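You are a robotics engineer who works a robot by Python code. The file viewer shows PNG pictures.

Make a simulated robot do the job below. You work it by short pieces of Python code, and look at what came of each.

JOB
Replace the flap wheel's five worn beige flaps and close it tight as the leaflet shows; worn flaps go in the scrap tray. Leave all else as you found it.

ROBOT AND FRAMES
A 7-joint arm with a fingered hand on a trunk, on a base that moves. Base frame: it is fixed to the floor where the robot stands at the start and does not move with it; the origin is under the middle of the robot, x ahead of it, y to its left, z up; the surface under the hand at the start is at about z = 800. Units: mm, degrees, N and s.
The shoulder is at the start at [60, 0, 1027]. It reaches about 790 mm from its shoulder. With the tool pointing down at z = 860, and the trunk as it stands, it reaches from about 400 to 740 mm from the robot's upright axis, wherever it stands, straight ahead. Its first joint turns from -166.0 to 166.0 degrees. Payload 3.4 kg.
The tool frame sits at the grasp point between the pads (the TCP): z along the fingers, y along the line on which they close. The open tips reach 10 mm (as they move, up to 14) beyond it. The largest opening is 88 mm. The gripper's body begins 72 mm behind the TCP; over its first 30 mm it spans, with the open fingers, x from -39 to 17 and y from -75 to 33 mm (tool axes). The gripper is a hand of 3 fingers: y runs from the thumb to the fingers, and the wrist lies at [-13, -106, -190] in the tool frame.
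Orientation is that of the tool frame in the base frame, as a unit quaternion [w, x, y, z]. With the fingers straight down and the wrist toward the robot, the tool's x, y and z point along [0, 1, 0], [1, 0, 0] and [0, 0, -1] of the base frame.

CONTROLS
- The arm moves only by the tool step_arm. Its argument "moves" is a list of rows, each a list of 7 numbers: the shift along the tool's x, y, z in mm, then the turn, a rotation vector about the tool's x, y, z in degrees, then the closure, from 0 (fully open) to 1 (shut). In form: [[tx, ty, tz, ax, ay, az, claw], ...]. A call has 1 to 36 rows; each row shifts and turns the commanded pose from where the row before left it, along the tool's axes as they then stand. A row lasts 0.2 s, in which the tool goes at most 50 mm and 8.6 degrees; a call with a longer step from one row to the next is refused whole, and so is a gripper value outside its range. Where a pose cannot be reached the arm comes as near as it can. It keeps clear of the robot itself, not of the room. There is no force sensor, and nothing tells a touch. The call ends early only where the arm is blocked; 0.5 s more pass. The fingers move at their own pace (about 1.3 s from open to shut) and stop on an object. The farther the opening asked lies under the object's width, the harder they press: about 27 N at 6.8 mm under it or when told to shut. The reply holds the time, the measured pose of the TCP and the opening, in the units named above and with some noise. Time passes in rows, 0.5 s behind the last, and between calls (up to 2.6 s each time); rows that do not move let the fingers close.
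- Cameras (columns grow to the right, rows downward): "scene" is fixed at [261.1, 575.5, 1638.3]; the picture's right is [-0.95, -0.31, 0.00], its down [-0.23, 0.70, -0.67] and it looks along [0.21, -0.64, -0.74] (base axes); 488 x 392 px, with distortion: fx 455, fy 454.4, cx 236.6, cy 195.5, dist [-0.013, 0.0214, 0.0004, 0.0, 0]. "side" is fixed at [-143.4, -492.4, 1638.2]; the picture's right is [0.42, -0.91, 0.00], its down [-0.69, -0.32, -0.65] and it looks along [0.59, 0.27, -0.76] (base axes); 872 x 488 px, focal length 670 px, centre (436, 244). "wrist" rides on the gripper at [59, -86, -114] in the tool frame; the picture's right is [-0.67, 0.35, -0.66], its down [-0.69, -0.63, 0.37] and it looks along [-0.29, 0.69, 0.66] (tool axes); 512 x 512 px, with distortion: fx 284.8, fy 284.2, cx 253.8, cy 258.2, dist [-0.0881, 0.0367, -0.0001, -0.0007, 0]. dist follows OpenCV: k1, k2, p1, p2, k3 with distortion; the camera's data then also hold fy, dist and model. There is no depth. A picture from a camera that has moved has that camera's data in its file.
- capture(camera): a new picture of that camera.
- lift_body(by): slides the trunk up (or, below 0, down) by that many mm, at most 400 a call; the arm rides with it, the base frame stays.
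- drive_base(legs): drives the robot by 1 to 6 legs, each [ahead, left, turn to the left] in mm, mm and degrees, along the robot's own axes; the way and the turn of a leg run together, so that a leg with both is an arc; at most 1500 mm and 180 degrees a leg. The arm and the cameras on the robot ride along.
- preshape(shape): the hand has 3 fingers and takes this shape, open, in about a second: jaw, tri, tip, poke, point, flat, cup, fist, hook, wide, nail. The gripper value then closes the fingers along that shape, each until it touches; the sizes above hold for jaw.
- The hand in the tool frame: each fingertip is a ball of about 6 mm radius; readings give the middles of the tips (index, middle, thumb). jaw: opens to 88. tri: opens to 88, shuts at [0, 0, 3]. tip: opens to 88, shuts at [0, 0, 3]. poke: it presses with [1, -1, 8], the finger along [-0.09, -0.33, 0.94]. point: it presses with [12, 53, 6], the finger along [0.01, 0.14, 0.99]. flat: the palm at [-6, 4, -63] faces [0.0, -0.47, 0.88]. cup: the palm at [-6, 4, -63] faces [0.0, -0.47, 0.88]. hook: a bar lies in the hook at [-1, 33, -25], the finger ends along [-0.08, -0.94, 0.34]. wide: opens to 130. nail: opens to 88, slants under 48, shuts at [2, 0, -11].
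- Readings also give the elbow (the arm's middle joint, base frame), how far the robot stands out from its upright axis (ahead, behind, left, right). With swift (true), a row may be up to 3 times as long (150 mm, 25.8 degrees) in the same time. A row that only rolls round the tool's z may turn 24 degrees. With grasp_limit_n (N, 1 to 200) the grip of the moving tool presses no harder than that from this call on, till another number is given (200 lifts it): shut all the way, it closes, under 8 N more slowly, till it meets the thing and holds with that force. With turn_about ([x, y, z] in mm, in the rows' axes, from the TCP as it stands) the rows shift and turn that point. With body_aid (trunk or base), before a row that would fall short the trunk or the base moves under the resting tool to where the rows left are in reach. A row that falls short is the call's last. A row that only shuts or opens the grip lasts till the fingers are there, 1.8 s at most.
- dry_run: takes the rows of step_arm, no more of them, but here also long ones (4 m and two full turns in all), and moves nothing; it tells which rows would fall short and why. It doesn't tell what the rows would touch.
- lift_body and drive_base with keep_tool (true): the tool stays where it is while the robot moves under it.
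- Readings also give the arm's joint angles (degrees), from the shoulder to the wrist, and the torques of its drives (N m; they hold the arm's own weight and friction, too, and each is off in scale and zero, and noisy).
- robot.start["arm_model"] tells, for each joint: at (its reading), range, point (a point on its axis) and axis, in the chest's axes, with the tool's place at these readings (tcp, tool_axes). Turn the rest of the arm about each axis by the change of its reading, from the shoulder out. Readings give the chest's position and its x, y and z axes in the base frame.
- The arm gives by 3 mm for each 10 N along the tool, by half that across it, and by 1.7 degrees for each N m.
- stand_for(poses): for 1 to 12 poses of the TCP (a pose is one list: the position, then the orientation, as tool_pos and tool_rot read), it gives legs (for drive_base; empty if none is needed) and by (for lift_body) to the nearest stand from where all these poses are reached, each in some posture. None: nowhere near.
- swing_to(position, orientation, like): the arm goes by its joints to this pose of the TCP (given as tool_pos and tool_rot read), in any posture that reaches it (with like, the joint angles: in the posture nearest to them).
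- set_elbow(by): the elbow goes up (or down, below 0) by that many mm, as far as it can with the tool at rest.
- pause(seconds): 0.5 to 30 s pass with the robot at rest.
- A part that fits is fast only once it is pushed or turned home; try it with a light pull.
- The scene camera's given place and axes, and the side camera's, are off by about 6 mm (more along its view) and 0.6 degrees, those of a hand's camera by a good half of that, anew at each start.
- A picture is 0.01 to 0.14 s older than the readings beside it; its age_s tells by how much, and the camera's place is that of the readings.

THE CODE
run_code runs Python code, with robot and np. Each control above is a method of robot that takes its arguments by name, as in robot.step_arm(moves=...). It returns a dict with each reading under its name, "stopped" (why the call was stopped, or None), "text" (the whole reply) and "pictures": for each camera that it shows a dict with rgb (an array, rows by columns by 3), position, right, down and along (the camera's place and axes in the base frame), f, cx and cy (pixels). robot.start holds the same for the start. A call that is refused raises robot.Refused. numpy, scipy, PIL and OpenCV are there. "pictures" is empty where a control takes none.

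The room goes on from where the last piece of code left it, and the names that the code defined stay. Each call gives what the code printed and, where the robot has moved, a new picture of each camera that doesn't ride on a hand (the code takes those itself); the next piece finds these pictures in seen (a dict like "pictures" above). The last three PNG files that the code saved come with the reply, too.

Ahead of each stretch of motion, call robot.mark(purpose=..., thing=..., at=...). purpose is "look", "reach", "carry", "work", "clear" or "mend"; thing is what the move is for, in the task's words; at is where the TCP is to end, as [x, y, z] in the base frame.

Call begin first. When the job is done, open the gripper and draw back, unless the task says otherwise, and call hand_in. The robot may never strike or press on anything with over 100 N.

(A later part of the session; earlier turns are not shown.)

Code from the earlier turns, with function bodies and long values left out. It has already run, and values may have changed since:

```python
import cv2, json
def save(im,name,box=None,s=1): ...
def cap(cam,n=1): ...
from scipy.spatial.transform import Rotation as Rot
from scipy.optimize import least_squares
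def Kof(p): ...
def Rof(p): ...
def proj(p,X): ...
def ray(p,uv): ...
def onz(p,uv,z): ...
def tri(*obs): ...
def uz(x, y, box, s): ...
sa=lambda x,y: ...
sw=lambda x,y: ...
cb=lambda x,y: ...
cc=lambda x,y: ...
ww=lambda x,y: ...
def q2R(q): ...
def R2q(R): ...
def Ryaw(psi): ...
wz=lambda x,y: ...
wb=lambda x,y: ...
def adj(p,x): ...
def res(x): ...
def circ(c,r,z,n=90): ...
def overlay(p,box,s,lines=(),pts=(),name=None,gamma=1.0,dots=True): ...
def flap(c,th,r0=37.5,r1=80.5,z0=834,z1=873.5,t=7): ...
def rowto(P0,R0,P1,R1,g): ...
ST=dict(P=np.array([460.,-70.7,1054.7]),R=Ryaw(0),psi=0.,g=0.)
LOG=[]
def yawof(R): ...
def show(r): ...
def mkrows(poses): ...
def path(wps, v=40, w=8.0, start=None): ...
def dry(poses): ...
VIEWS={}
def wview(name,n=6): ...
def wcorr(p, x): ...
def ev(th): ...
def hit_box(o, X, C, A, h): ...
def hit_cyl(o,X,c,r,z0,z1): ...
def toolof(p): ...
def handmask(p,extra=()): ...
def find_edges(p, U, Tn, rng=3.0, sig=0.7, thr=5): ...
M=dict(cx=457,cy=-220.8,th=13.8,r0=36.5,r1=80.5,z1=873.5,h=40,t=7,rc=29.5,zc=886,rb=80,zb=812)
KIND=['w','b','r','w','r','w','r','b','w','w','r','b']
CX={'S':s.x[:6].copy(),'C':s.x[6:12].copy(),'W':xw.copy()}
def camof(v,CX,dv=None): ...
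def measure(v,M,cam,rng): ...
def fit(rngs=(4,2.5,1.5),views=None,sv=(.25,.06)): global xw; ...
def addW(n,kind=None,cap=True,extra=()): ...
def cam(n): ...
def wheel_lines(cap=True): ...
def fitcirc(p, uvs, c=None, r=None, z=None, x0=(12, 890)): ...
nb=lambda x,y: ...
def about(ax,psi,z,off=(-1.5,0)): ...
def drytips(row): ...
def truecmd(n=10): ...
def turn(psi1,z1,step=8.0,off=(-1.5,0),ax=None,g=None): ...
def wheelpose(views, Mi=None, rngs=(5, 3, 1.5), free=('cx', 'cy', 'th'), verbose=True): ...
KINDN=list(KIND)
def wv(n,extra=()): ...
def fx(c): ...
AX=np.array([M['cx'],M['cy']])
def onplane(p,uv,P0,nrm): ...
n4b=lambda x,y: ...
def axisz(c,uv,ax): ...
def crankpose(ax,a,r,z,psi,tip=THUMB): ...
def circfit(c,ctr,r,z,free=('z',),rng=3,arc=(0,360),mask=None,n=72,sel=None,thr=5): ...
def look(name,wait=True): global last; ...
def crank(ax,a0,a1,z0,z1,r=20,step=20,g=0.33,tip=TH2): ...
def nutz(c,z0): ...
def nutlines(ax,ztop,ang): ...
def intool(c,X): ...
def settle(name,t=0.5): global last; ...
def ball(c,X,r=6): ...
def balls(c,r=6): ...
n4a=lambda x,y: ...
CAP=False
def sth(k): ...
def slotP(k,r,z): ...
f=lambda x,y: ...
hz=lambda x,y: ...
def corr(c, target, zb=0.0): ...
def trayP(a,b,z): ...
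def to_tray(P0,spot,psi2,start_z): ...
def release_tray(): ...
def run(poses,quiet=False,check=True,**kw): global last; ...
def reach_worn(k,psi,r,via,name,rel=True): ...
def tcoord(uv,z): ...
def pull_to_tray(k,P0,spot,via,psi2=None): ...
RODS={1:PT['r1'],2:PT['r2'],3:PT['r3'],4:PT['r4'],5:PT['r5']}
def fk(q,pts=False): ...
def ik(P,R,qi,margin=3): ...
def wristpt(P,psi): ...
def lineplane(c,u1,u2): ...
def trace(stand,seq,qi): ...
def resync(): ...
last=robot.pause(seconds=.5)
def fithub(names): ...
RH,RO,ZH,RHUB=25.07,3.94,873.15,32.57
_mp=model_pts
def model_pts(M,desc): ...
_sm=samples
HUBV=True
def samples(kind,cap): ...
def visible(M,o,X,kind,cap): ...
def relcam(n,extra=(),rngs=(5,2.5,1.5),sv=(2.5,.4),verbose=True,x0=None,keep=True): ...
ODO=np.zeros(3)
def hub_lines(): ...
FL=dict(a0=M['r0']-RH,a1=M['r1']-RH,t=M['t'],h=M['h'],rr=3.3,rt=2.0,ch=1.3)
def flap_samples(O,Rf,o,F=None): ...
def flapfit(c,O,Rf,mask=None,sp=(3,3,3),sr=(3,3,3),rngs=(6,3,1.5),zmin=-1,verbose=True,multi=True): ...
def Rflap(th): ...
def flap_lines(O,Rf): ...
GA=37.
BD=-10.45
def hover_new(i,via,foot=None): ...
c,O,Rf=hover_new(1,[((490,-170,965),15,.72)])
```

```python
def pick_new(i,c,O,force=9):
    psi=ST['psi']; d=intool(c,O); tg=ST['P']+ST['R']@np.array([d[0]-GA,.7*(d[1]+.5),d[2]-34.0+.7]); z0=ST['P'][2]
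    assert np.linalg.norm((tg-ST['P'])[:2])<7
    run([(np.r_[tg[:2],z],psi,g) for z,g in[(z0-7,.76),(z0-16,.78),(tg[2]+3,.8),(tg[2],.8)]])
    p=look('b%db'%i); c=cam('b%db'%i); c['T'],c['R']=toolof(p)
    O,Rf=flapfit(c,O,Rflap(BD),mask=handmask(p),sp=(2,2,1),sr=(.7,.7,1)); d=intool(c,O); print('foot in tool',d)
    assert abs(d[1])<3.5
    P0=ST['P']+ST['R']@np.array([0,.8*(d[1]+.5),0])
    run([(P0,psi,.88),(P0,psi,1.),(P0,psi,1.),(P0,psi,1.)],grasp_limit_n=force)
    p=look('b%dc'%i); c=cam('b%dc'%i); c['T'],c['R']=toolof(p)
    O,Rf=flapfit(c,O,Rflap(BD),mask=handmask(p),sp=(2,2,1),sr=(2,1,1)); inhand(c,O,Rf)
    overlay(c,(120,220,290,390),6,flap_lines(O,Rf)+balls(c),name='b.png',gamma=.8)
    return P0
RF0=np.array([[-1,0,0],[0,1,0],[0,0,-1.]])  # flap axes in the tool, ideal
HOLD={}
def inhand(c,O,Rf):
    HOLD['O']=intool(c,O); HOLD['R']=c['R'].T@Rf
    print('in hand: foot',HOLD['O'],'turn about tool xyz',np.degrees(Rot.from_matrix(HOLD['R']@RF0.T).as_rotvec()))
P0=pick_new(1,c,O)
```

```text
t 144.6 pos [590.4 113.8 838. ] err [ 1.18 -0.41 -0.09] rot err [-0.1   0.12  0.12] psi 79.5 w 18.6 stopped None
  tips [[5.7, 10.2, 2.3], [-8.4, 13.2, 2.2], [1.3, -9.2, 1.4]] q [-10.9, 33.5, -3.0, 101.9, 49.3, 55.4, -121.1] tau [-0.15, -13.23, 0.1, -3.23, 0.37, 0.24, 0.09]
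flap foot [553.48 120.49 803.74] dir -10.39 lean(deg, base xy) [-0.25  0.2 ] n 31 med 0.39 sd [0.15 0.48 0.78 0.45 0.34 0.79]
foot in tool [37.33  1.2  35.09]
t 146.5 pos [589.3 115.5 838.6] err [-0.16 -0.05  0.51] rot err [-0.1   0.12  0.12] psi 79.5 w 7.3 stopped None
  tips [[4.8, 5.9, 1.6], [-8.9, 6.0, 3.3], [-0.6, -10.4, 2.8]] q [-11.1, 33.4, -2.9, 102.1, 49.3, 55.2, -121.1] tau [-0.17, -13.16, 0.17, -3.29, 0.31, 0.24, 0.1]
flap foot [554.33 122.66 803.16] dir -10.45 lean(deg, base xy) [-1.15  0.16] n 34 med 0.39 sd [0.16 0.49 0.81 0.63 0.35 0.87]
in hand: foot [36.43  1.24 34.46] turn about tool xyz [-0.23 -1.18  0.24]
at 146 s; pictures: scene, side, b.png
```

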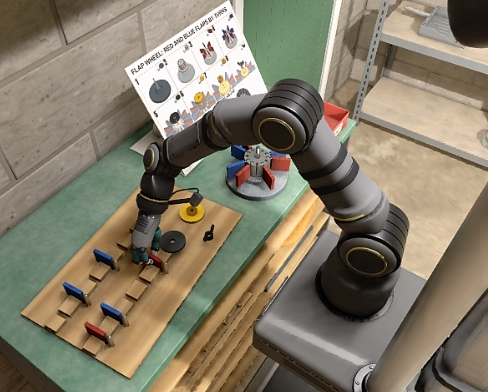

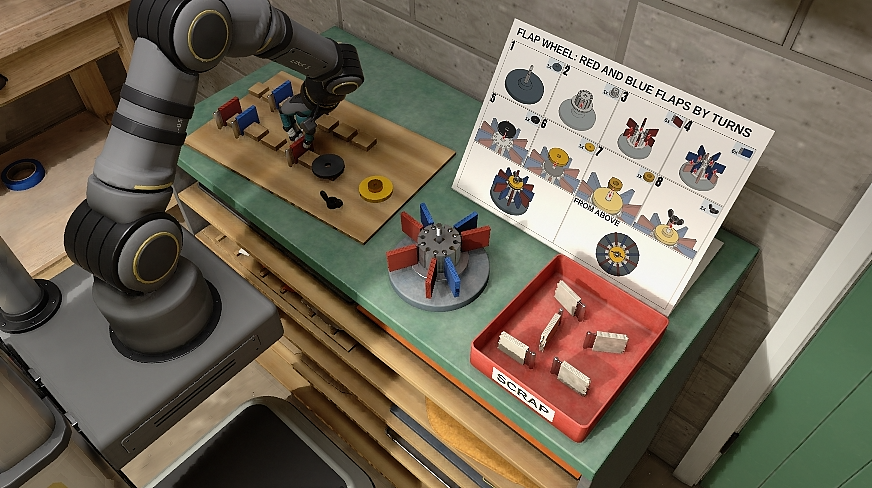

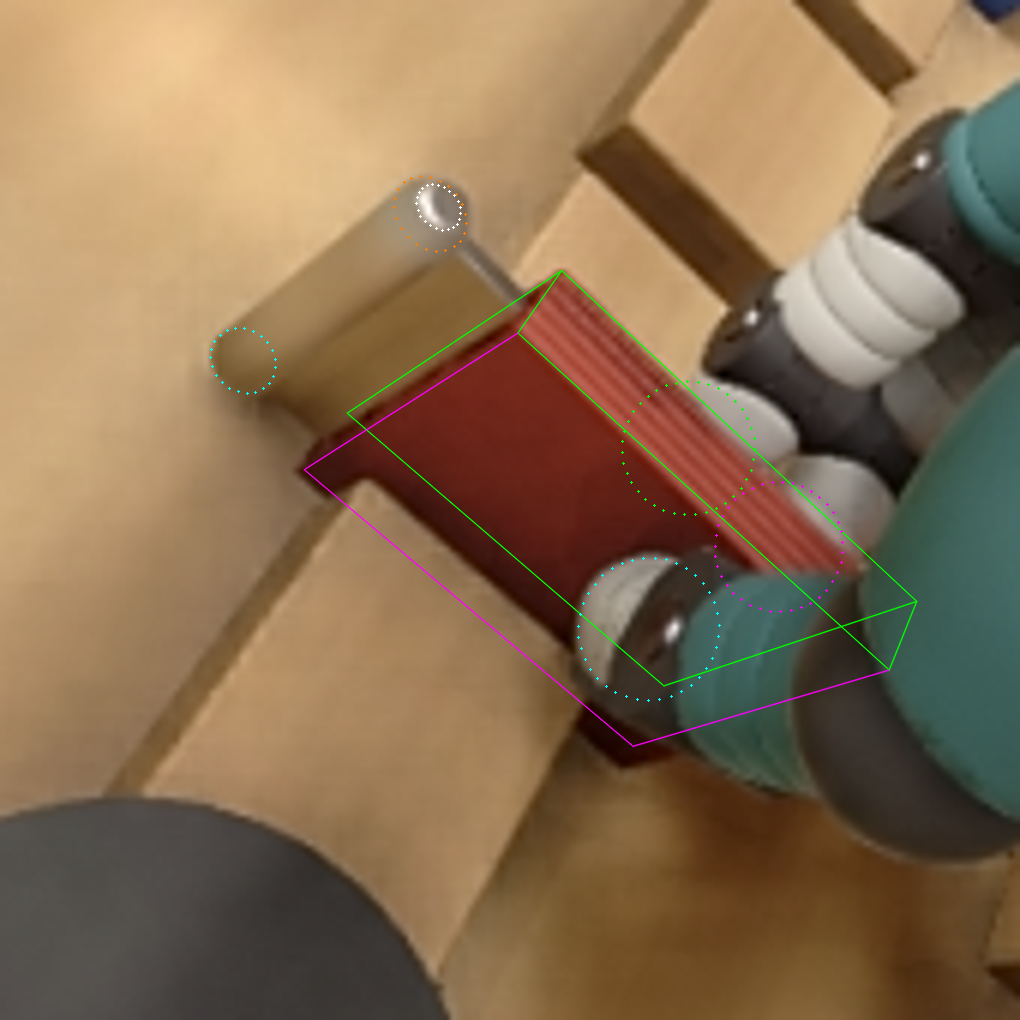

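```python
def spsi(k): return (sth(k)+90+190)%360-190
def measure_insert(k,name,zmin=-1,show_=True,x0=None):
    p=look(name); c0=wcorr(p,CX['W']); T,R=toolof(p)
    # mask the held flap for the wheel fit
    O=T+R@HOLD['O']; Rf=R@HOLD['R']; pts=proj(c0,O+np.array([(a,s_,z) for a in(-5,FL['a1']+1) for s_ in(-5,5) for z in(-1,FL['h']+1)])@Rf.T)
    hull=cv2.convexHull(pts.astype(np.int32)).reshape(-1,2)
    c=relcam(name,extra=[hull],x0=x0)
    O,Rf=flapfit(c,c['T']+c['R']@HOLD['O'],c['R']@HOLD['R'],mask=handmask(p),sp=(2,2,1.5),sr=(3,3,2),zmin=zmin,rngs=(5,2.5,1.5)); inhand(c,O,Rf)
    hole=slotP(k,RH,ZH); up=Rf[:,2]; at=O+up*(ZH-O[2])/up[2]
    e=ev(sth(k)); n=ev(sth(k)+90); d=(at if O[2]<ZH else O)-hole
    print('foot-hole: radial %.2f side %.2f height %.2f | lean radial %.2f side %.2f yaw %.2f'%(d@e,d@n,O[2]-ZH,np.degrees(up@e),np.degrees(up@n),np.degrees(Rf[:,0]@n)))
    if show_: overlay(c,(120,215,280,375),6.5,flap_lines(O,Rf)+[circ(hole,RO,ZH,30),circ(O,FL['rr'],ZH,22)]+[circ(slotP(k+j,RH,0),RO,ZH,24) for j in(-2,-1,1,2)],name='a.png',gamma=.7)
    return c,O,Rf
def carry_new(k,P0,via,gap=7):
    psi0=ST['psi']; psi=spsi(k); tg=slotP(k,RH,ZH+gap)-Ryaw(psi)@HOLD['O']-ODO
    robot.mark(purpose='carry',thing='new %s flap'%('red' if k%2==0 else 'blue'),at=list(tg-[0,0,gap+40]))
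    up=[(P0+[0,0,z],psi0,1.0) for z in(3,9,18,32)]
    run(up+path(via+[(tg+[0,0,24],psi,1,24),(tg,psi,1,11)],start=up[-1],v=40))
HOLD['O']=np.array([37,-.3,34.2]); HOLD['R']=RF0.copy()
carry_new(8,P0,[(P0+[-15,-30,85],68,1,32),((462,-170,965),5,1)])
c,O,Rf=measure_insert(8,'i8a')
```

```text
t 151.0 pos [ 435.9 -281.8  915.2] err [-1.08 -2.46  0.85] rot err [ 0.14 -0.18  0.08] psi -15.9 w 7.7 stopped None
  tips [[5.6, 4.6, 1.6], [-8.9, 6.0, 3.3], [-0.6, -10.4, 2.8]] q [18.5, 18.1, -32.8, 112.6, 61.4, 42.9, -92.8] tau [-0.32, -10.03, -1.36, -3.69, 0.44, -0.05, 0.02]
i8a hand true [ 438.02 -281.26  915.96] yaw -15.06 true-read [ 1.16 -0.8   2.4  -0.01  0.02  0.64] n 288 med 0.31 play [ 0.5 -5.3  0.1 -0.2 -0.1  0.1 -6. ]
flap foot [ 446.42 -246.48  879.94] dir -105.62 lean(deg, base xy) [2.96 1.62] n 41 med 0.33 sd [0.23 0.48 0.89 0.53 0.4  0.56]
in hand: foot [35.76 -0.94 36.02] turn about tool xyz [ 2.46 -2.36  0.62]
foot-hole: radial 2.81 side 0.41 height 6.79 | lean radial -2.37 side 2.40 yaw 0.24
at 151 s; pictures: scene, side, a.png
```

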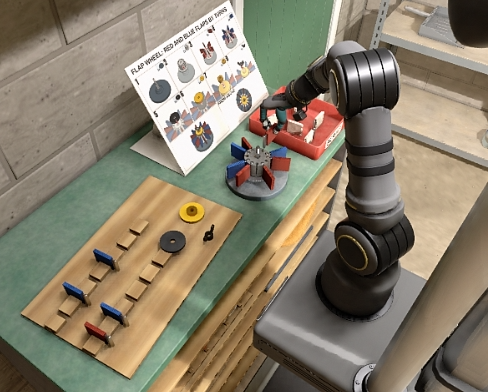

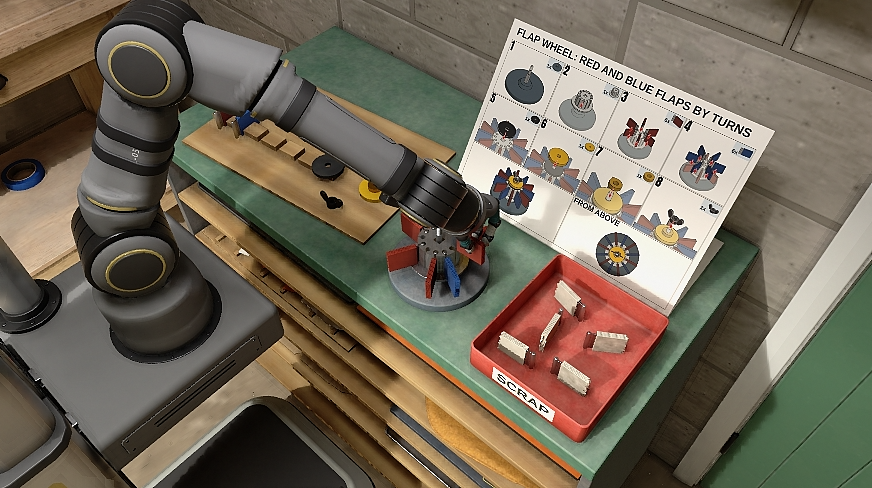

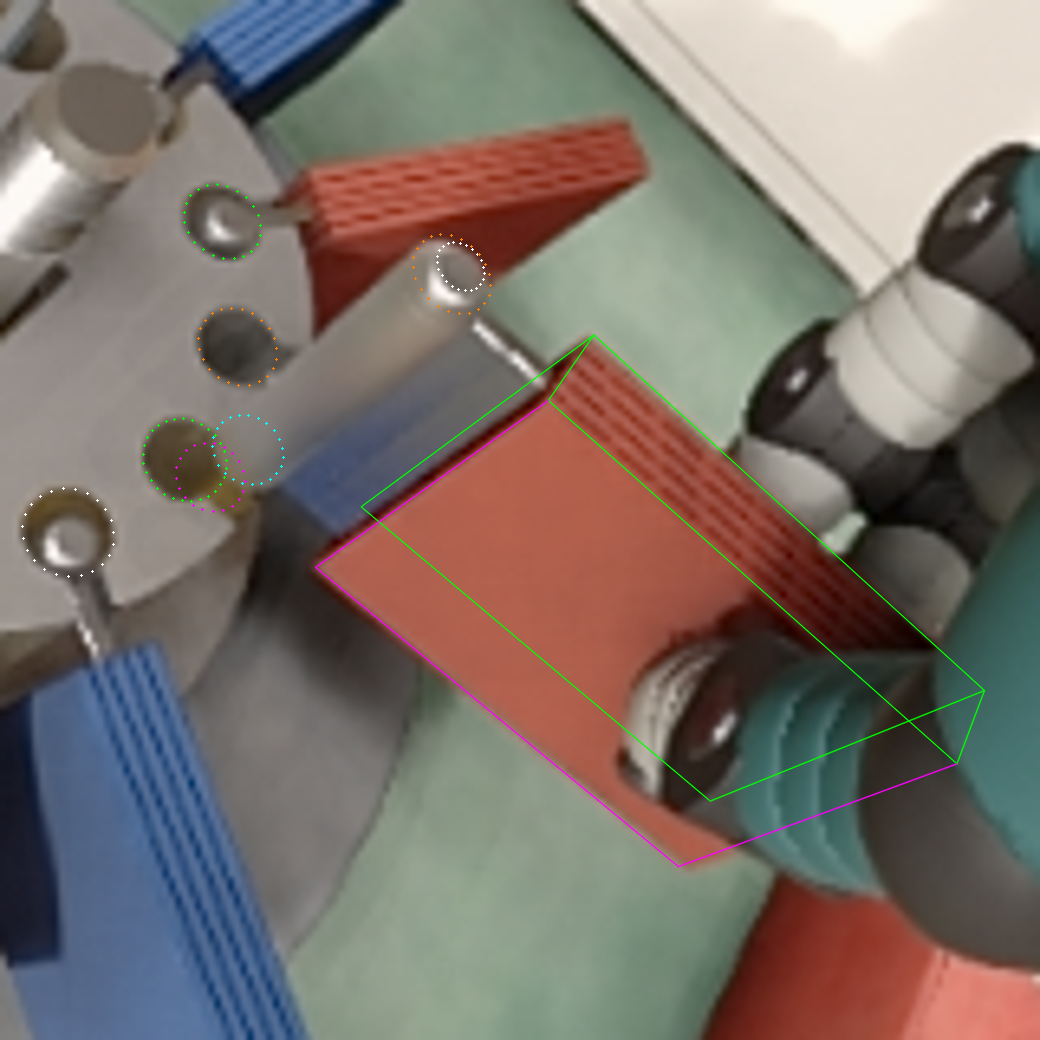

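```python
def shapefit(names,kinds):
    keys=['r0','r1','h','t','z1']; m=dict(M); xs={n:np.zeros(6+12) for n in names}
    def mm(x,n,xv): 
        q=dict(m); q.update(zip(keys,x)); q.update({'d%d'%k:xv[6+k] for k in range(12)}); return q
    def mp(q,D):
        X=model_pts(q,D); X[D[:,0]>=3,2]=ZH; return X
    x=np.array([M[k] for k in keys])
    for rng in(2,1.3):
        ob={}
        for n,kd in zip(names,kinds):
            v=dict(p=VIEWS[n],kind=kd,cap=False,mask=handmask(VIEWS[n])); measure(v,mm(x,n,xs[n]),adj(VIEWS[n]['rel'],xs[n][:6]),rng); ob[n]=v['m']
        def res(z):
            r=[]
            for i,n in enumerate(names):
                xv=z[5+18*i:23+18*i]; D,E,N=ob[n]; e=((proj(adj(VIEWS[n]['rel'],xv[:6]),mp(mm(z[:5],n,xv),D))-E)*N).sum(1)
                r+=[np.sign(e)*np.sqrt(np.log1p((e/.35)**2)),xv[:3]/2,xv[3:6]/.5,xv[6:]/1.]
            return np.concatenate(r)
        so=least_squares(res,np.concatenate([x]+[xs[n] for n in names]),max_nfev=12); x=so.x[:5]
        for i,n in enumerate(names): xs[n]=so.x[5+18*i:23+18*i]
    print(dict(zip(keys,x.round(2))),np.sqrt(np.diag(np.linalg.pinv(so.jac.T@so.jac)))[:5]); return x
k8=list(KIND); k9=list(KIND); k9[8]='-'; k5=list(k9); k5[9]='-'; k5[3]='-'
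xs_=shapefit(['f8a','f8b','f9a','f9b','f5a'],[k8,k8,k9,k9,k5])
def pinchmask():
    m=np.zeros((512,512),np.uint8); z=lambda L:np.array([(120+x/6.5,215+y/6.5) for x,y in L]).round().astype(np.int32)
    cv2.fillPoly(m,[z([(595,770),(612,680),(690,615),(760,595),(815,630),(905,625),(940,530),(1040,430),(2500,430),(2500,1900),(1040,1000),(840,910),(735,860),(650,825)])],1); return m
PM=pinchmask()
for h in(39.5,xs_[2]):
    FL.update(h=h)
    if h!=39.5: FL.update(a0=xs_[0]-RH,a1=xs_[1]-RH,t=xs_[3])
    O1,R1=flapfit(c,O,Rf,mask=PM,sp=(3,3,3),sr=(4,4,4),rngs=(3,1.5)); inhand(c,O1,R1)
overlay(c,(120,215,280,375),6.5,flap_lines(O1,R1),name='a.png',gamma=.7)
```

```text
{'r0': np.float64(36.56), 'r1': np.float64(81.13), 'h': np.float64(39.16), 't': np.float64(7.78), 'z1': np.float64(872.79)} [0.03 0.05 0.13 0.02 0.04]
flap foot [ 446.76 -246.85  878.87] dir -105.29 lean(deg, base xy) [3.56 1.6 ] n 60 med 0.36 sd [0.22 0.53 0.92 0.44 0.39 0.42]
in hand: foot [35.49 -0.51 37.09] turn about tool xyz [ 3.04 -2.49  0.3 ]
flap foot [ 446.81 -246.86  878.64] dir -105.23 lean(deg, base xy) [4.07 1.42] n 59 med 0.38 sd [0.23 0.54 0.93 0.46 0.43 0.45]
in hand: foot [35.49 -0.46 37.32] turn about tool xyz [ 3.59 -2.44  0.25]
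at 151 s; pictures: a.png
```

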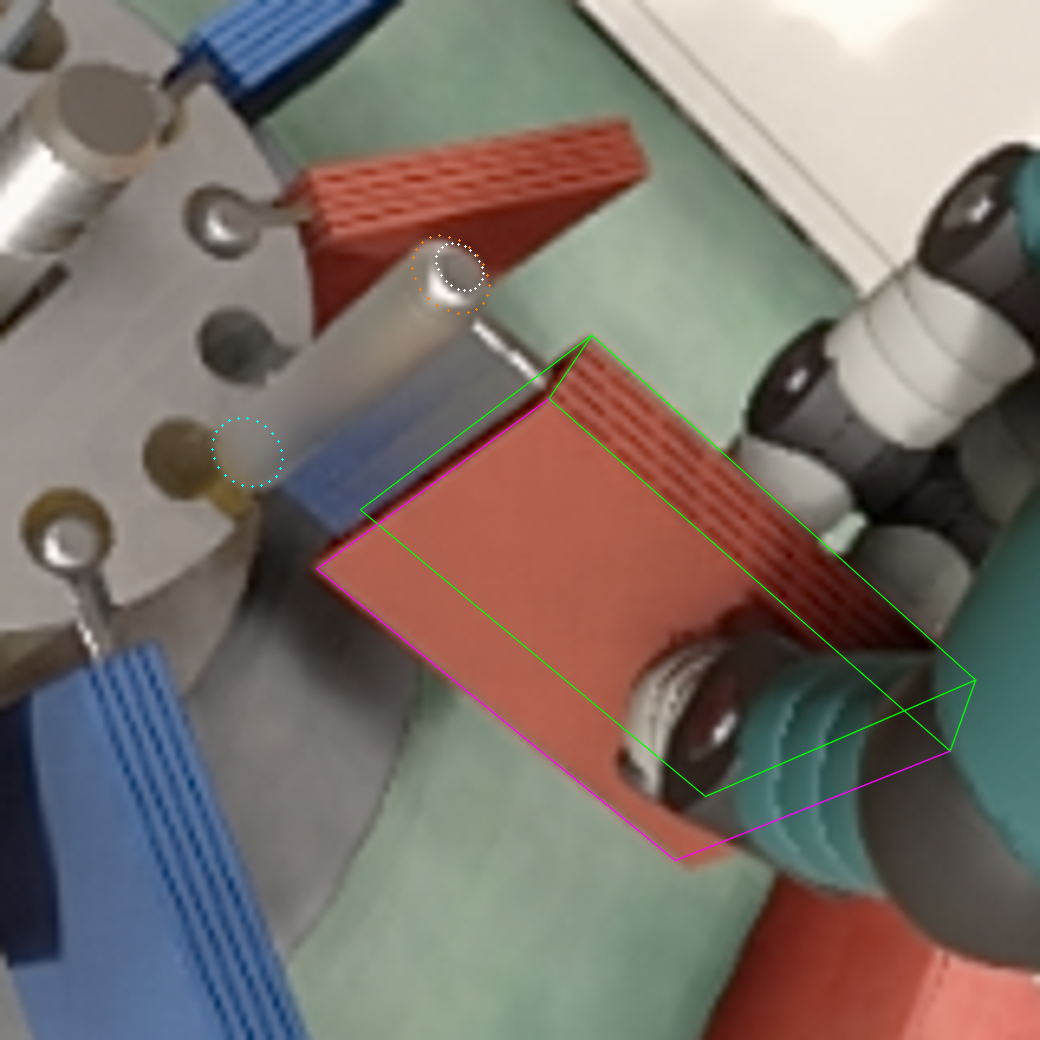

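```python
FL.update(a0=11.4,a1=56.3,t=7.85,h=39.5)
def flap_samples(O,Rf,o,F=None):
    F=F or FL; oc=Rf.T@(o-O); A=[];B=[]; a0,a1,t,h=F['a0'],F['a1'],F['t']/2,F['h']
    def seg(p,q,n,lo=.08,hi=.92):
        p=np.array(p,float);q=np.array(q,float)
        for f in np.linspace(lo,hi,n): A.append(p+(q-p)*f); B.append(p+(q-p)*(f+.01))
    for sd in(-t,t):
        for z in(0,h): seg((a0,sd,z),(a1,sd,z),12,.08,.95)
        for a in(a0,a1): seg((a,sd,0),(a,sd,h),9)
        seg((a1,sd,0),(a1,sd,h),8,.05,.13)
    for a in(a0,a1): seg((a,-t,h),(a,t,h),5,.2,.8)
    ph=np.arctan2(oc[1],oc[0]); dl=np.arccos(F['rr']/np.hypot(oc[0],oc[1]))
    for sg in(-1,1):
        x,y=F['rr']*np.cos(ph+sg*dl),F['rr']*np.sin(ph+sg*dl)
        if x<0: seg((x,y,2),(x,y,h-2),14,0,1)
    for a in ph+np.radians(np.linspace(-60,60,7)):
        for L,e in((A,0),(B,.02)): L.append(np.array([F['rr']*np.cos(a+e),F['rr']*np.sin(a+e),F['ch']]))
    return np.array(A),np.array(B),oc
def pinchmask():
    m=np.zeros((512,512),np.uint8); z=lambda L:np.array([(120+x/6.5,215+y/6.5) for x,y in L]).round().astype(np.int32)
    cv2.fillPoly(m,[z([(602,765),(615,680),(690,615),(760,595),(815,630),(905,625),(940,530),(1040,430),(2500,430),(2500,1900),(1040,1000),(840,910),(740,855),(700,832),(650,815)])],1); return m
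PM=pinchmask()
for y0,z0 in[(-2.5,34),(-1,36)]:
    O1,R1=flapfit(c,c['T']+c['R']@np.array([36,y0,z0]),Rf,mask=PM,sp=(3,3,3),sr=(4,4,4),rngs=(4,2.5,1.5)); inhand(c,O1,R1)
overlay(c,(120,215,280,375),6.5,flap_lines(O1,R1),name='a.png',gamma=.7)
```

```text
flap foot [ 446.1  -246.74  880.28] dir -105.89 lean(deg, base xy) [3.13 2.45] n 68 med 0.44 sd [0.2  0.39 0.62 0.37 0.28 0.28]
in hand: foot [35.42 -1.18 35.68] turn about tool xyz [ 2.39 -3.21  0.9 ]
flap foot [ 446.19 -246.85  880.05] dir -105.94 lean(deg, base xy) [3.23 2.5 ] n 68 med 0.45 sd [0.2  0.4  0.64 0.37 0.29 0.28]
in hand: foot [35.35 -1.06 35.91] turn about tool xyz [ 2.48 -3.28  0.96]
at 151 s; pictures: a.png
```

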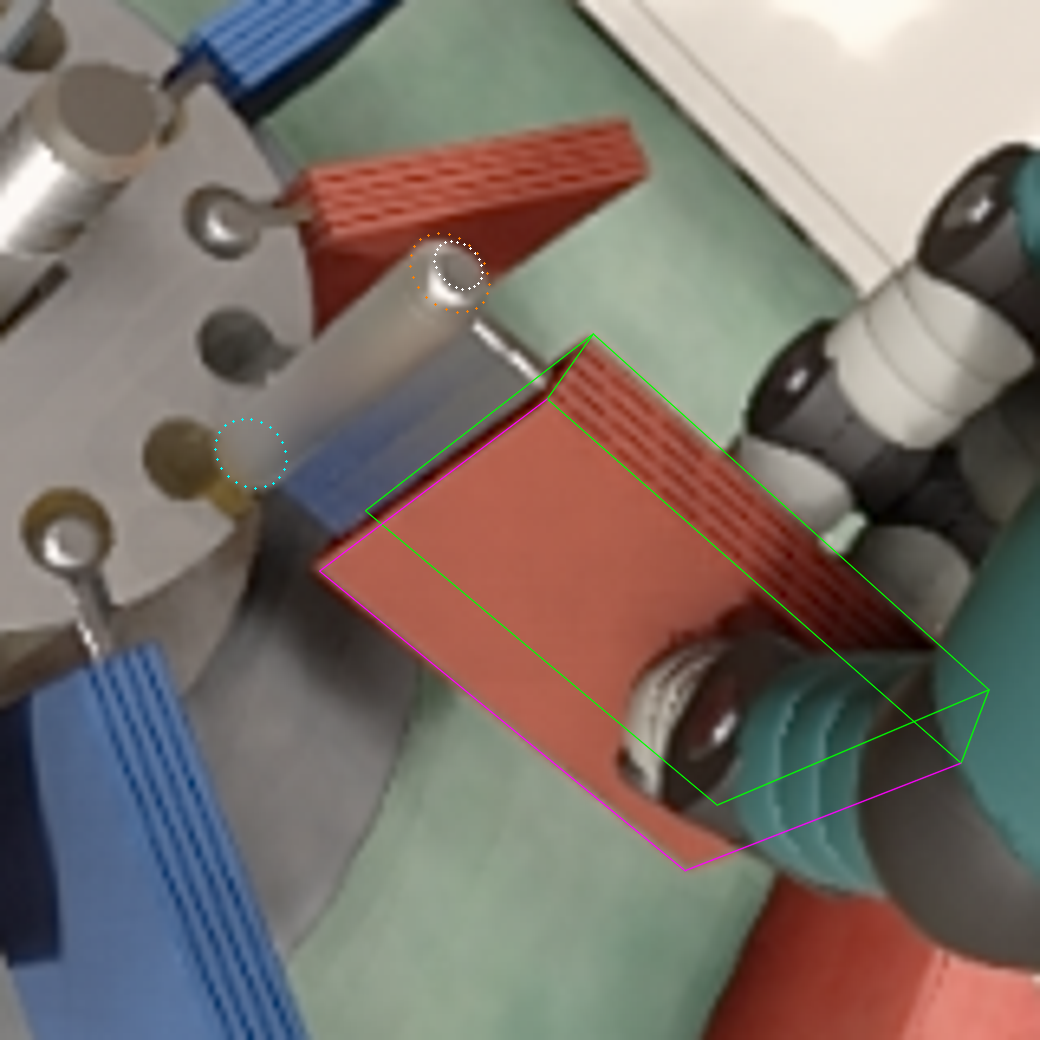

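```python
ST['tilt']=np.zeros(3)
def Rpose(psi,tilt): return Ryaw(psi)@Rot.from_rotvec(np.radians(tilt)).as_matrix()
def mkrows(poses):
    rows=[];P,R=ST['P'],ST['R']
    for q in poses:
        R1=Rpose(q[1],q[3] if len(q)>3 else ST['tilt']); rows.append([float(v) for v in rowto(P,R,q[0],R1,min(1,max(0,q[2])))]); P,R=np.array(q[0],float),R1
    return rows
def run(poses,quiet=False,check=True,**kw):
    global last
    for i in range(0,len(poses),36):
        ch=poses[i:i+36]; rows=mkrows(ch)
        if check:
            t=robot.dry_run(moves=rows)['text']
            if 'every row is in reach' not in t: raise RuntimeError('not run: '+t)
        r=robot.step_arm(moves=rows,**kw); q=ch[-1]; tl=np.array(q[3],float) if len(q)>3 else ST['tilt']
        ST.update(P=np.array(q[0],float),psi=q[1],R=Rpose(q[1],tl),g=q[2],tilt=tl); last=r
        LOG.append((dict(ST),{k:v for k,v in r.items() if k!='pictures'}))
        if r['stopped'] or 'short' in r['text'] or 'out of reach' in r['text']: raise RuntimeError(r['text'])
    if not quiet: show(r)
    return r
def measure_insert(k,name,zmin=-1,show_=True,x0=None,fn='a.png'):
    p=look(name); c0=wcorr(p,CX['W']); T,R=toolof(p)
    O=T+R@HOLD['O']; Rf=R@HOLD['R']; pts=proj(c0,O+np.array([(a,s_,z) for a in(-5,FL['a1']+1) for s_ in(-5,5) for z in(-1,FL['h']+1)])@Rf.T)
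    hull=cv2.convexHull(pts.astype(np.int32)).reshape(-1,2)
    c=relcam(name,extra=[hull],x0=x0)
    O,Rf=flapfit(c,c['T']+c['R']@HOLD['O'],c['R']@HOLD['R'],mask=PM,sp=(2,1.5,1.2),sr=(3,3,2),zmin=zmin,rngs=(4,2.2,1.3)); inhand(c,O,Rf)
    hole=slotP(k,RH,ZH); up=Rf[:,2]; at=O+up*(ZH-O[2])/up[2]
    e=ev(sth(k)); n=ev(sth(k)+90); d=(at if O[2]<ZH else O)-hole
    print('foot-hole: radial %.2f side %.2f height %.2f | lean radial %.2f side %.2f yaw %.2f'%(d@e,d@n,O[2]-ZH,np.degrees(up@e),np.degrees(up@n),np.degrees(Rf[:,0]@n)))
    if show_: overlay(c,(120,215,280,375),6.5,flap_lines(O,Rf)+[circ(hole,RO,ZH,30),circ(O,FL['rr'],ZH,22)]+[circ(slotP(k+j,RH,0),RO,ZH,24) for j in(-2,-1,1,2)],name=fn,gamma=.7)
    return c,O,Rf
def align(k,c,O,Rf,gap,gain=.85,n=3):
    # stand the flap upright and bring its foot over the hole
    rv=gain*Rot.from_matrix(Rflap(sth(k))@Rf.T).as_rotvec(); dR=Rot.from_rotvec(rv).as_matrix()
    Tn=slotP(k,RH,ZH+gap)-dR@(O-c['T']); P1=ST['P']+Tn-c['T']; psi=ST['psi']+np.degrees(rv[2])
    tl=np.degrees(Rot.from_matrix(Ryaw(psi).T@dR@ST['R']).as_rotvec()); P0,p0,t0=ST['P'].copy(),ST['psi'],ST['tilt'].copy()
    print('shift',P1-P0,'tilt',tl); assert np.linalg.norm((P1-P0)[:2])<9 and np.abs(tl).max()<9
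    return [(P0+(P1-P0)*[f,f,(i+1)/n],p0+(psi-p0)*f,1.,t0+(tl-t0)*f) for i,f in enumerate(np.minimum(1,np.arange(1,n+1)/(n-1)))]
Rm=c['R']@Rot.from_rotvec(np.radians([2.4,-2.7,.7])).as_matrix()@RF0; Om=c['T']+c['R']@np.array([35.6,-1.2,35.6]); inhand(c,Om,Rm)
run(align(8,c,Om,Rm,2.5))
c,O,Rf=measure_insert(8,'i8b')
```

```text
in hand: foot [35.6 -1.2 35.6] turn about tool xyz [ 2.4 -2.7  0.7]
shift [-0.93  1.9  -6.13] tilt [-2.   2.3  0. ]
t 152.1 pos [ 436.1 -278.2  909.4] err [ 0.06 -0.76  1.18] rot err [-0.31 -0.01  0.16] psi -15.9 w 7.7 stopped None
  tips [[5.6, 4.6, 1.6], [-8.9, 6.0, 3.3], [-0.6, -10.4, 2.8]] q [20.6, 18.8, -31.7, 113.6, 65.8, 44.4, -96.7] tau [-0.13, -10.34, -1.03, -3.59, 0.33, 0.1, 0.1]
i8b hand true [ 437.34 -278.33  909.32] yaw -15.2 true-read [ 0.78 -0.45  0.56 -0.04 -0.07  0.65] n 288 med 0.33 play [ 0.4 -5.4  0.1 -0.2 -0.   0.1 -6. ]
flap foot [ 446.92 -242.88  875.11] dir -106.02 lean(deg, base xy) [0.61 1.02] n 67 med 0.49 sd [0.15 0.33 0.49 0.31 0.23 0.26]
in hand: foot [35.48 -1.33 35.47] turn about tool xyz [ 2.44 -3.2   0.85]
foot-hole: radial -0.79 side -0.10 height 1.96 | lean radial -1.14 side 0.31 yaw -0.16
at 152 s; pictures: scene, side, a.png
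```

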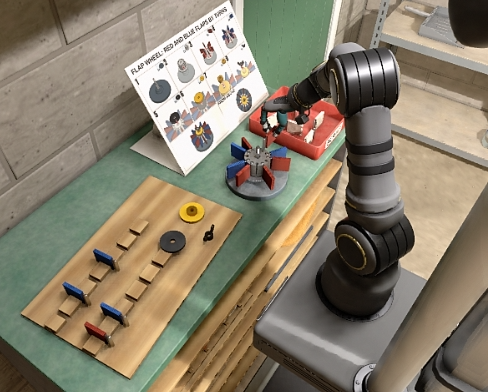

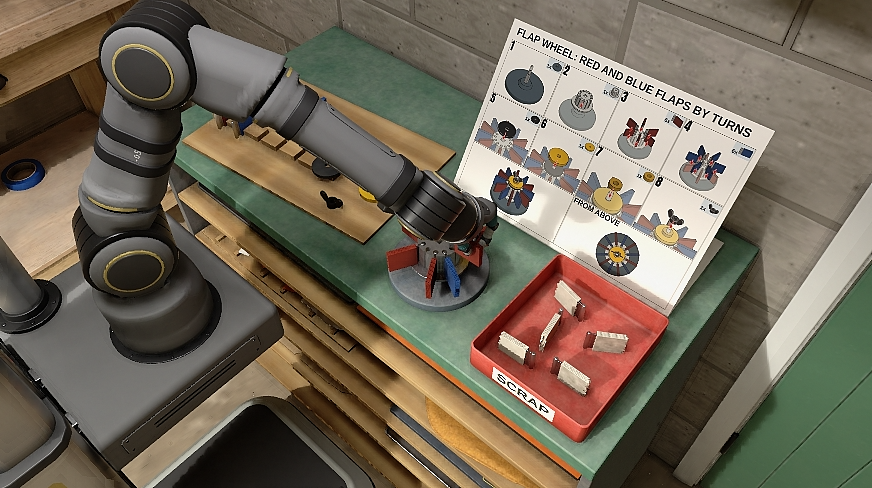

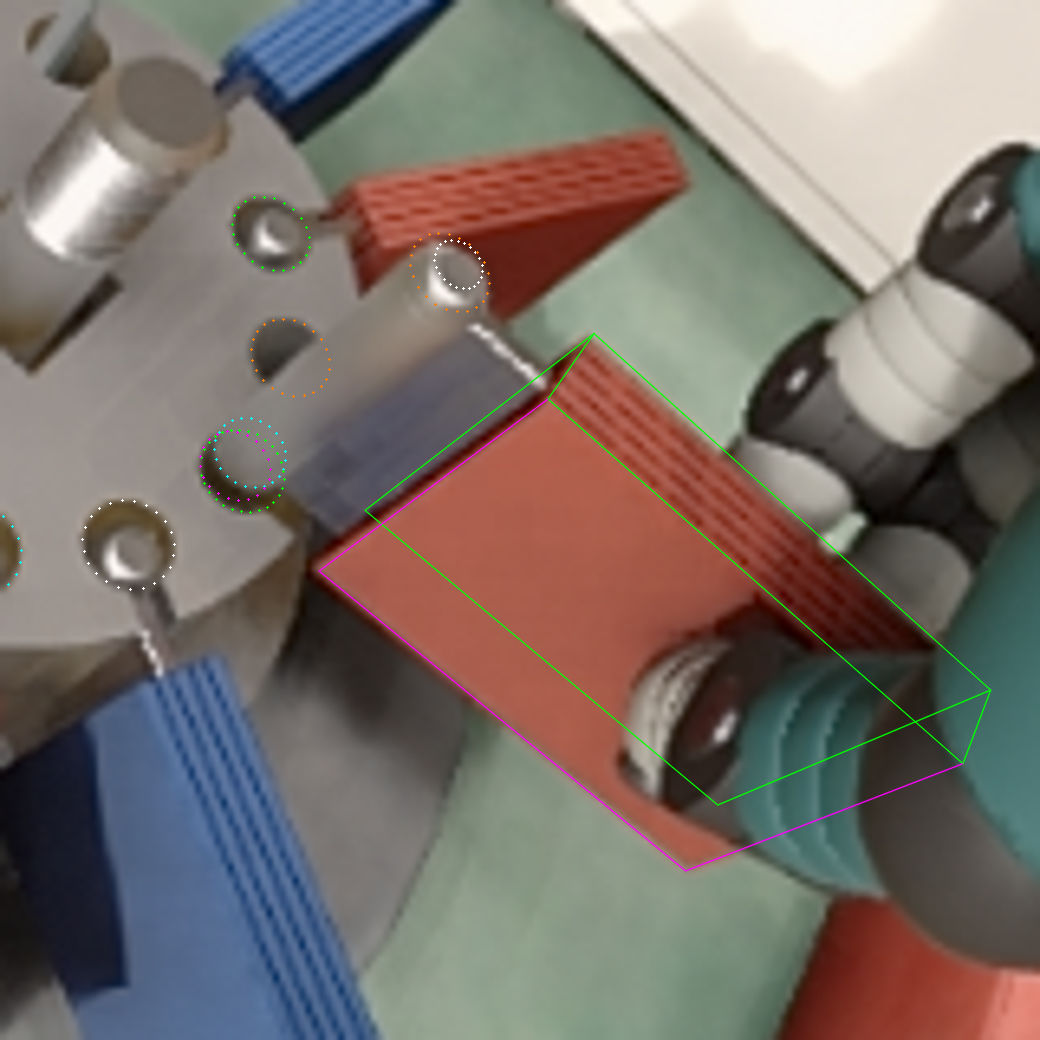

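```python
P0=ST['P']+.7*ev(sth(8)); psi=ST['psi']
run([(P0-[0,0,z],psi,1.) for z in(1,3,5,7.5,10)])
c,O,Rf=measure_insert(8,'i8c',zmin=9)
```

```text
t 153.5 pos [ 435.2 -278.   899.8] err [-0.65  0.11  1.58] rot err [-0.31 -0.01  0.16] psi -15.9 w 7.5 stopped None
  tips [[5.6, 4.6, 1.6], [-8.9, 6.0, 3.3], [-0.6, -10.4, 2.8]] q [21.5, 20.1, -31.0, 114.0, 67.8, 44.0, -98.9] tau [-0.68, -8.63, -0.13, -3.0, 0.22, 0.37, 0.1]
i8c hand true [ 436.37 -279.04  900.  ] yaw -15.2 true-read [ 0.42 -0.    0.17  0.09 -0.01  0.79] n 284 med 0.32 play [ 0.4 -5.5  0.  -0.2 -0.1  0.2 -6. ]
flap foot [ 447.86 -241.91  866.89] dir -106.92 lean(deg, base xy) [ 1.65 -4.78] n 32 med 0.57 sd [0.33 0.99 0.83 1.15 0.67 0.96]
in hand: foot [37.58  0.11 34.56] turn about tool xyz [5.02 1.98 1.78]
foot-hole: radial -1.52 side 0.85 height -6.26 | lean radial 4.15 side 2.89 yaw -1.05
at 153 s; pictures: scene, side, a.png
```

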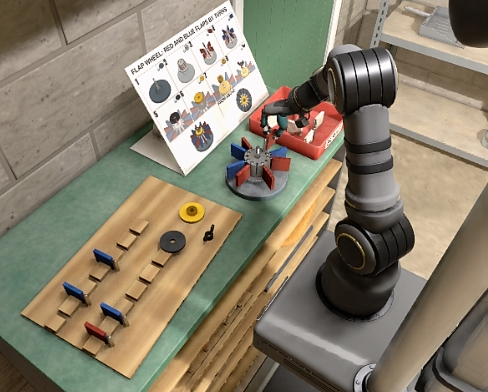

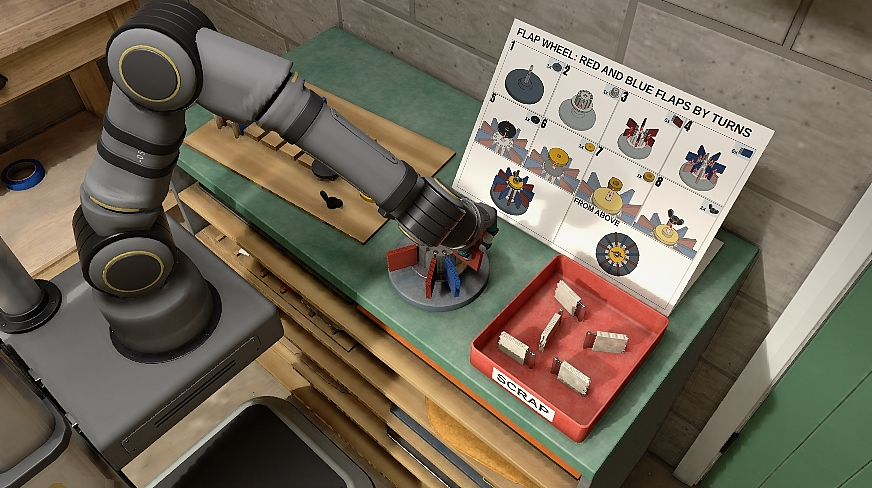

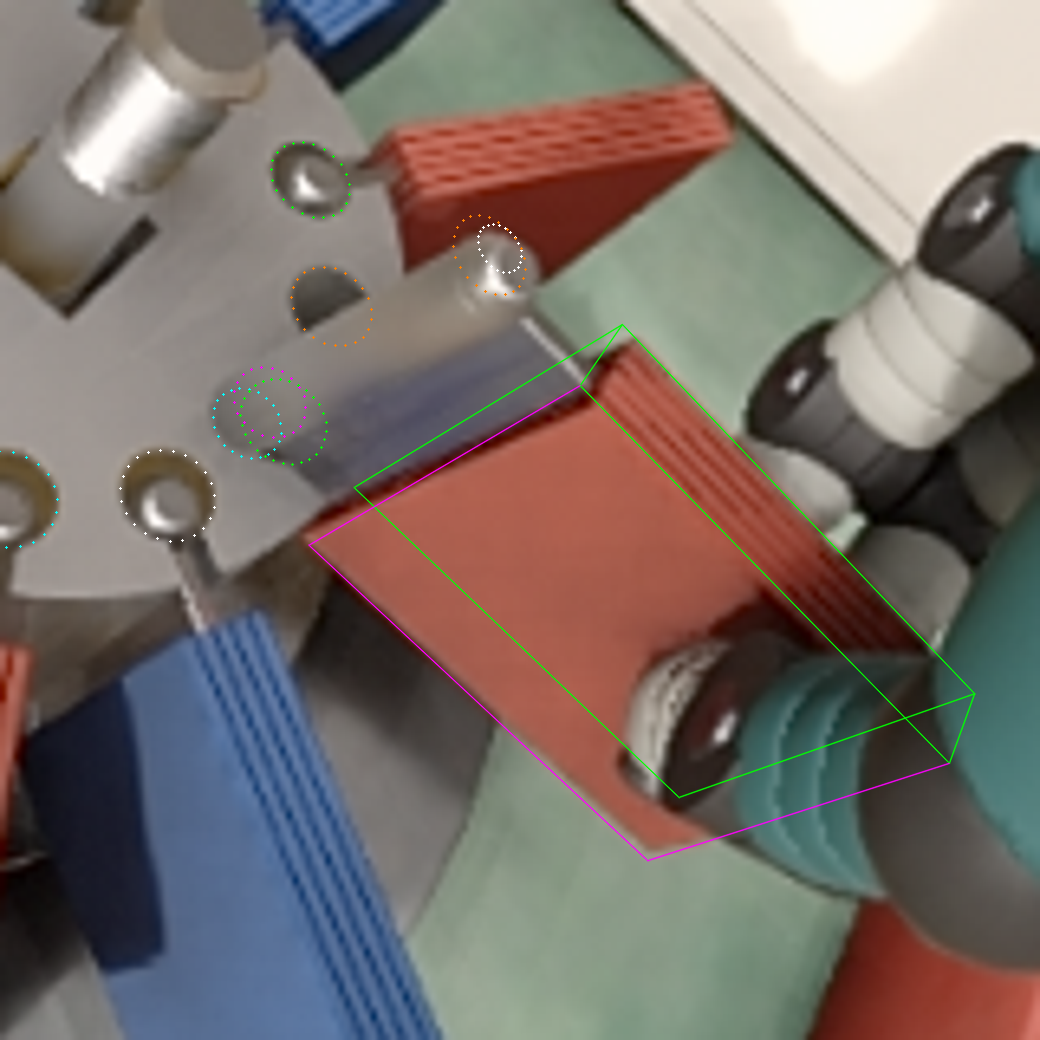

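```python
Ri=c['R']@Rot.from_rotvec(np.radians([2.4,7,.8])).as_matrix()@RF0; piv=np.array([-2,0,3.]); 
Oi=c['T']+c['R']@(piv+Rot.from_rotvec(np.radians([0,10,0])).as_matrix()@(np.array([35.5,-1.3,35.5])-piv))
O,Rf=flapfit(c,Oi,Ri,mask=PM,sp=(3,3,3),sr=(4,4,4),rngs=(5,2.5,1.3)); inhand(c,O,Rf)
e=ev(sth(8)); n=ev(sth(8)+90); hole=slotP(8,RH,ZH)
for nm,a in[('foot',0),('web at rim',11)]:
    X=O+Rf[:,0]*a; print(nm,(X-hole)@e,(X-hole)@n,X[2]-ZH)
overlay(c,(120,215,280,375),6.5,flap_lines(O,Rf)+[circ(hole,RO,ZH,30)],name='a.png',gamma=.7)
ims=[overlay(VIEWS[nn]['rel'],(140,240,225,315),8,[],gamma=.8) for nn in('i8b','i8c')]
im=np.concatenate(ims,1).astype(float); save(np.clip((im-50)*1.7,0,255),'b.png')
im=overlay(cam('t9'),(135,235,225,320),12,[],gamma=.7); save(im,'c.png')
```

```text
flap foot [ 445.98 -240.28  871.26] dir -104.97 lean(deg, base xy) [-1.27 -6.5 ] n 65 med 0.37 sd [0.2  0.33 0.47 0.38 0.22 0.23]
in hand: foot [38.82 -1.96 30.15] turn about tool xyz [ 2.62  4.49 -0.08]
foot -3.0306740085134436 -1.714619987339303 -1.888804798234105
web at rim 7.894594697095678 -1.5449190032182603 -3.1575464134681397
at 153 s; pictures: a.png, b.png, c.png
```

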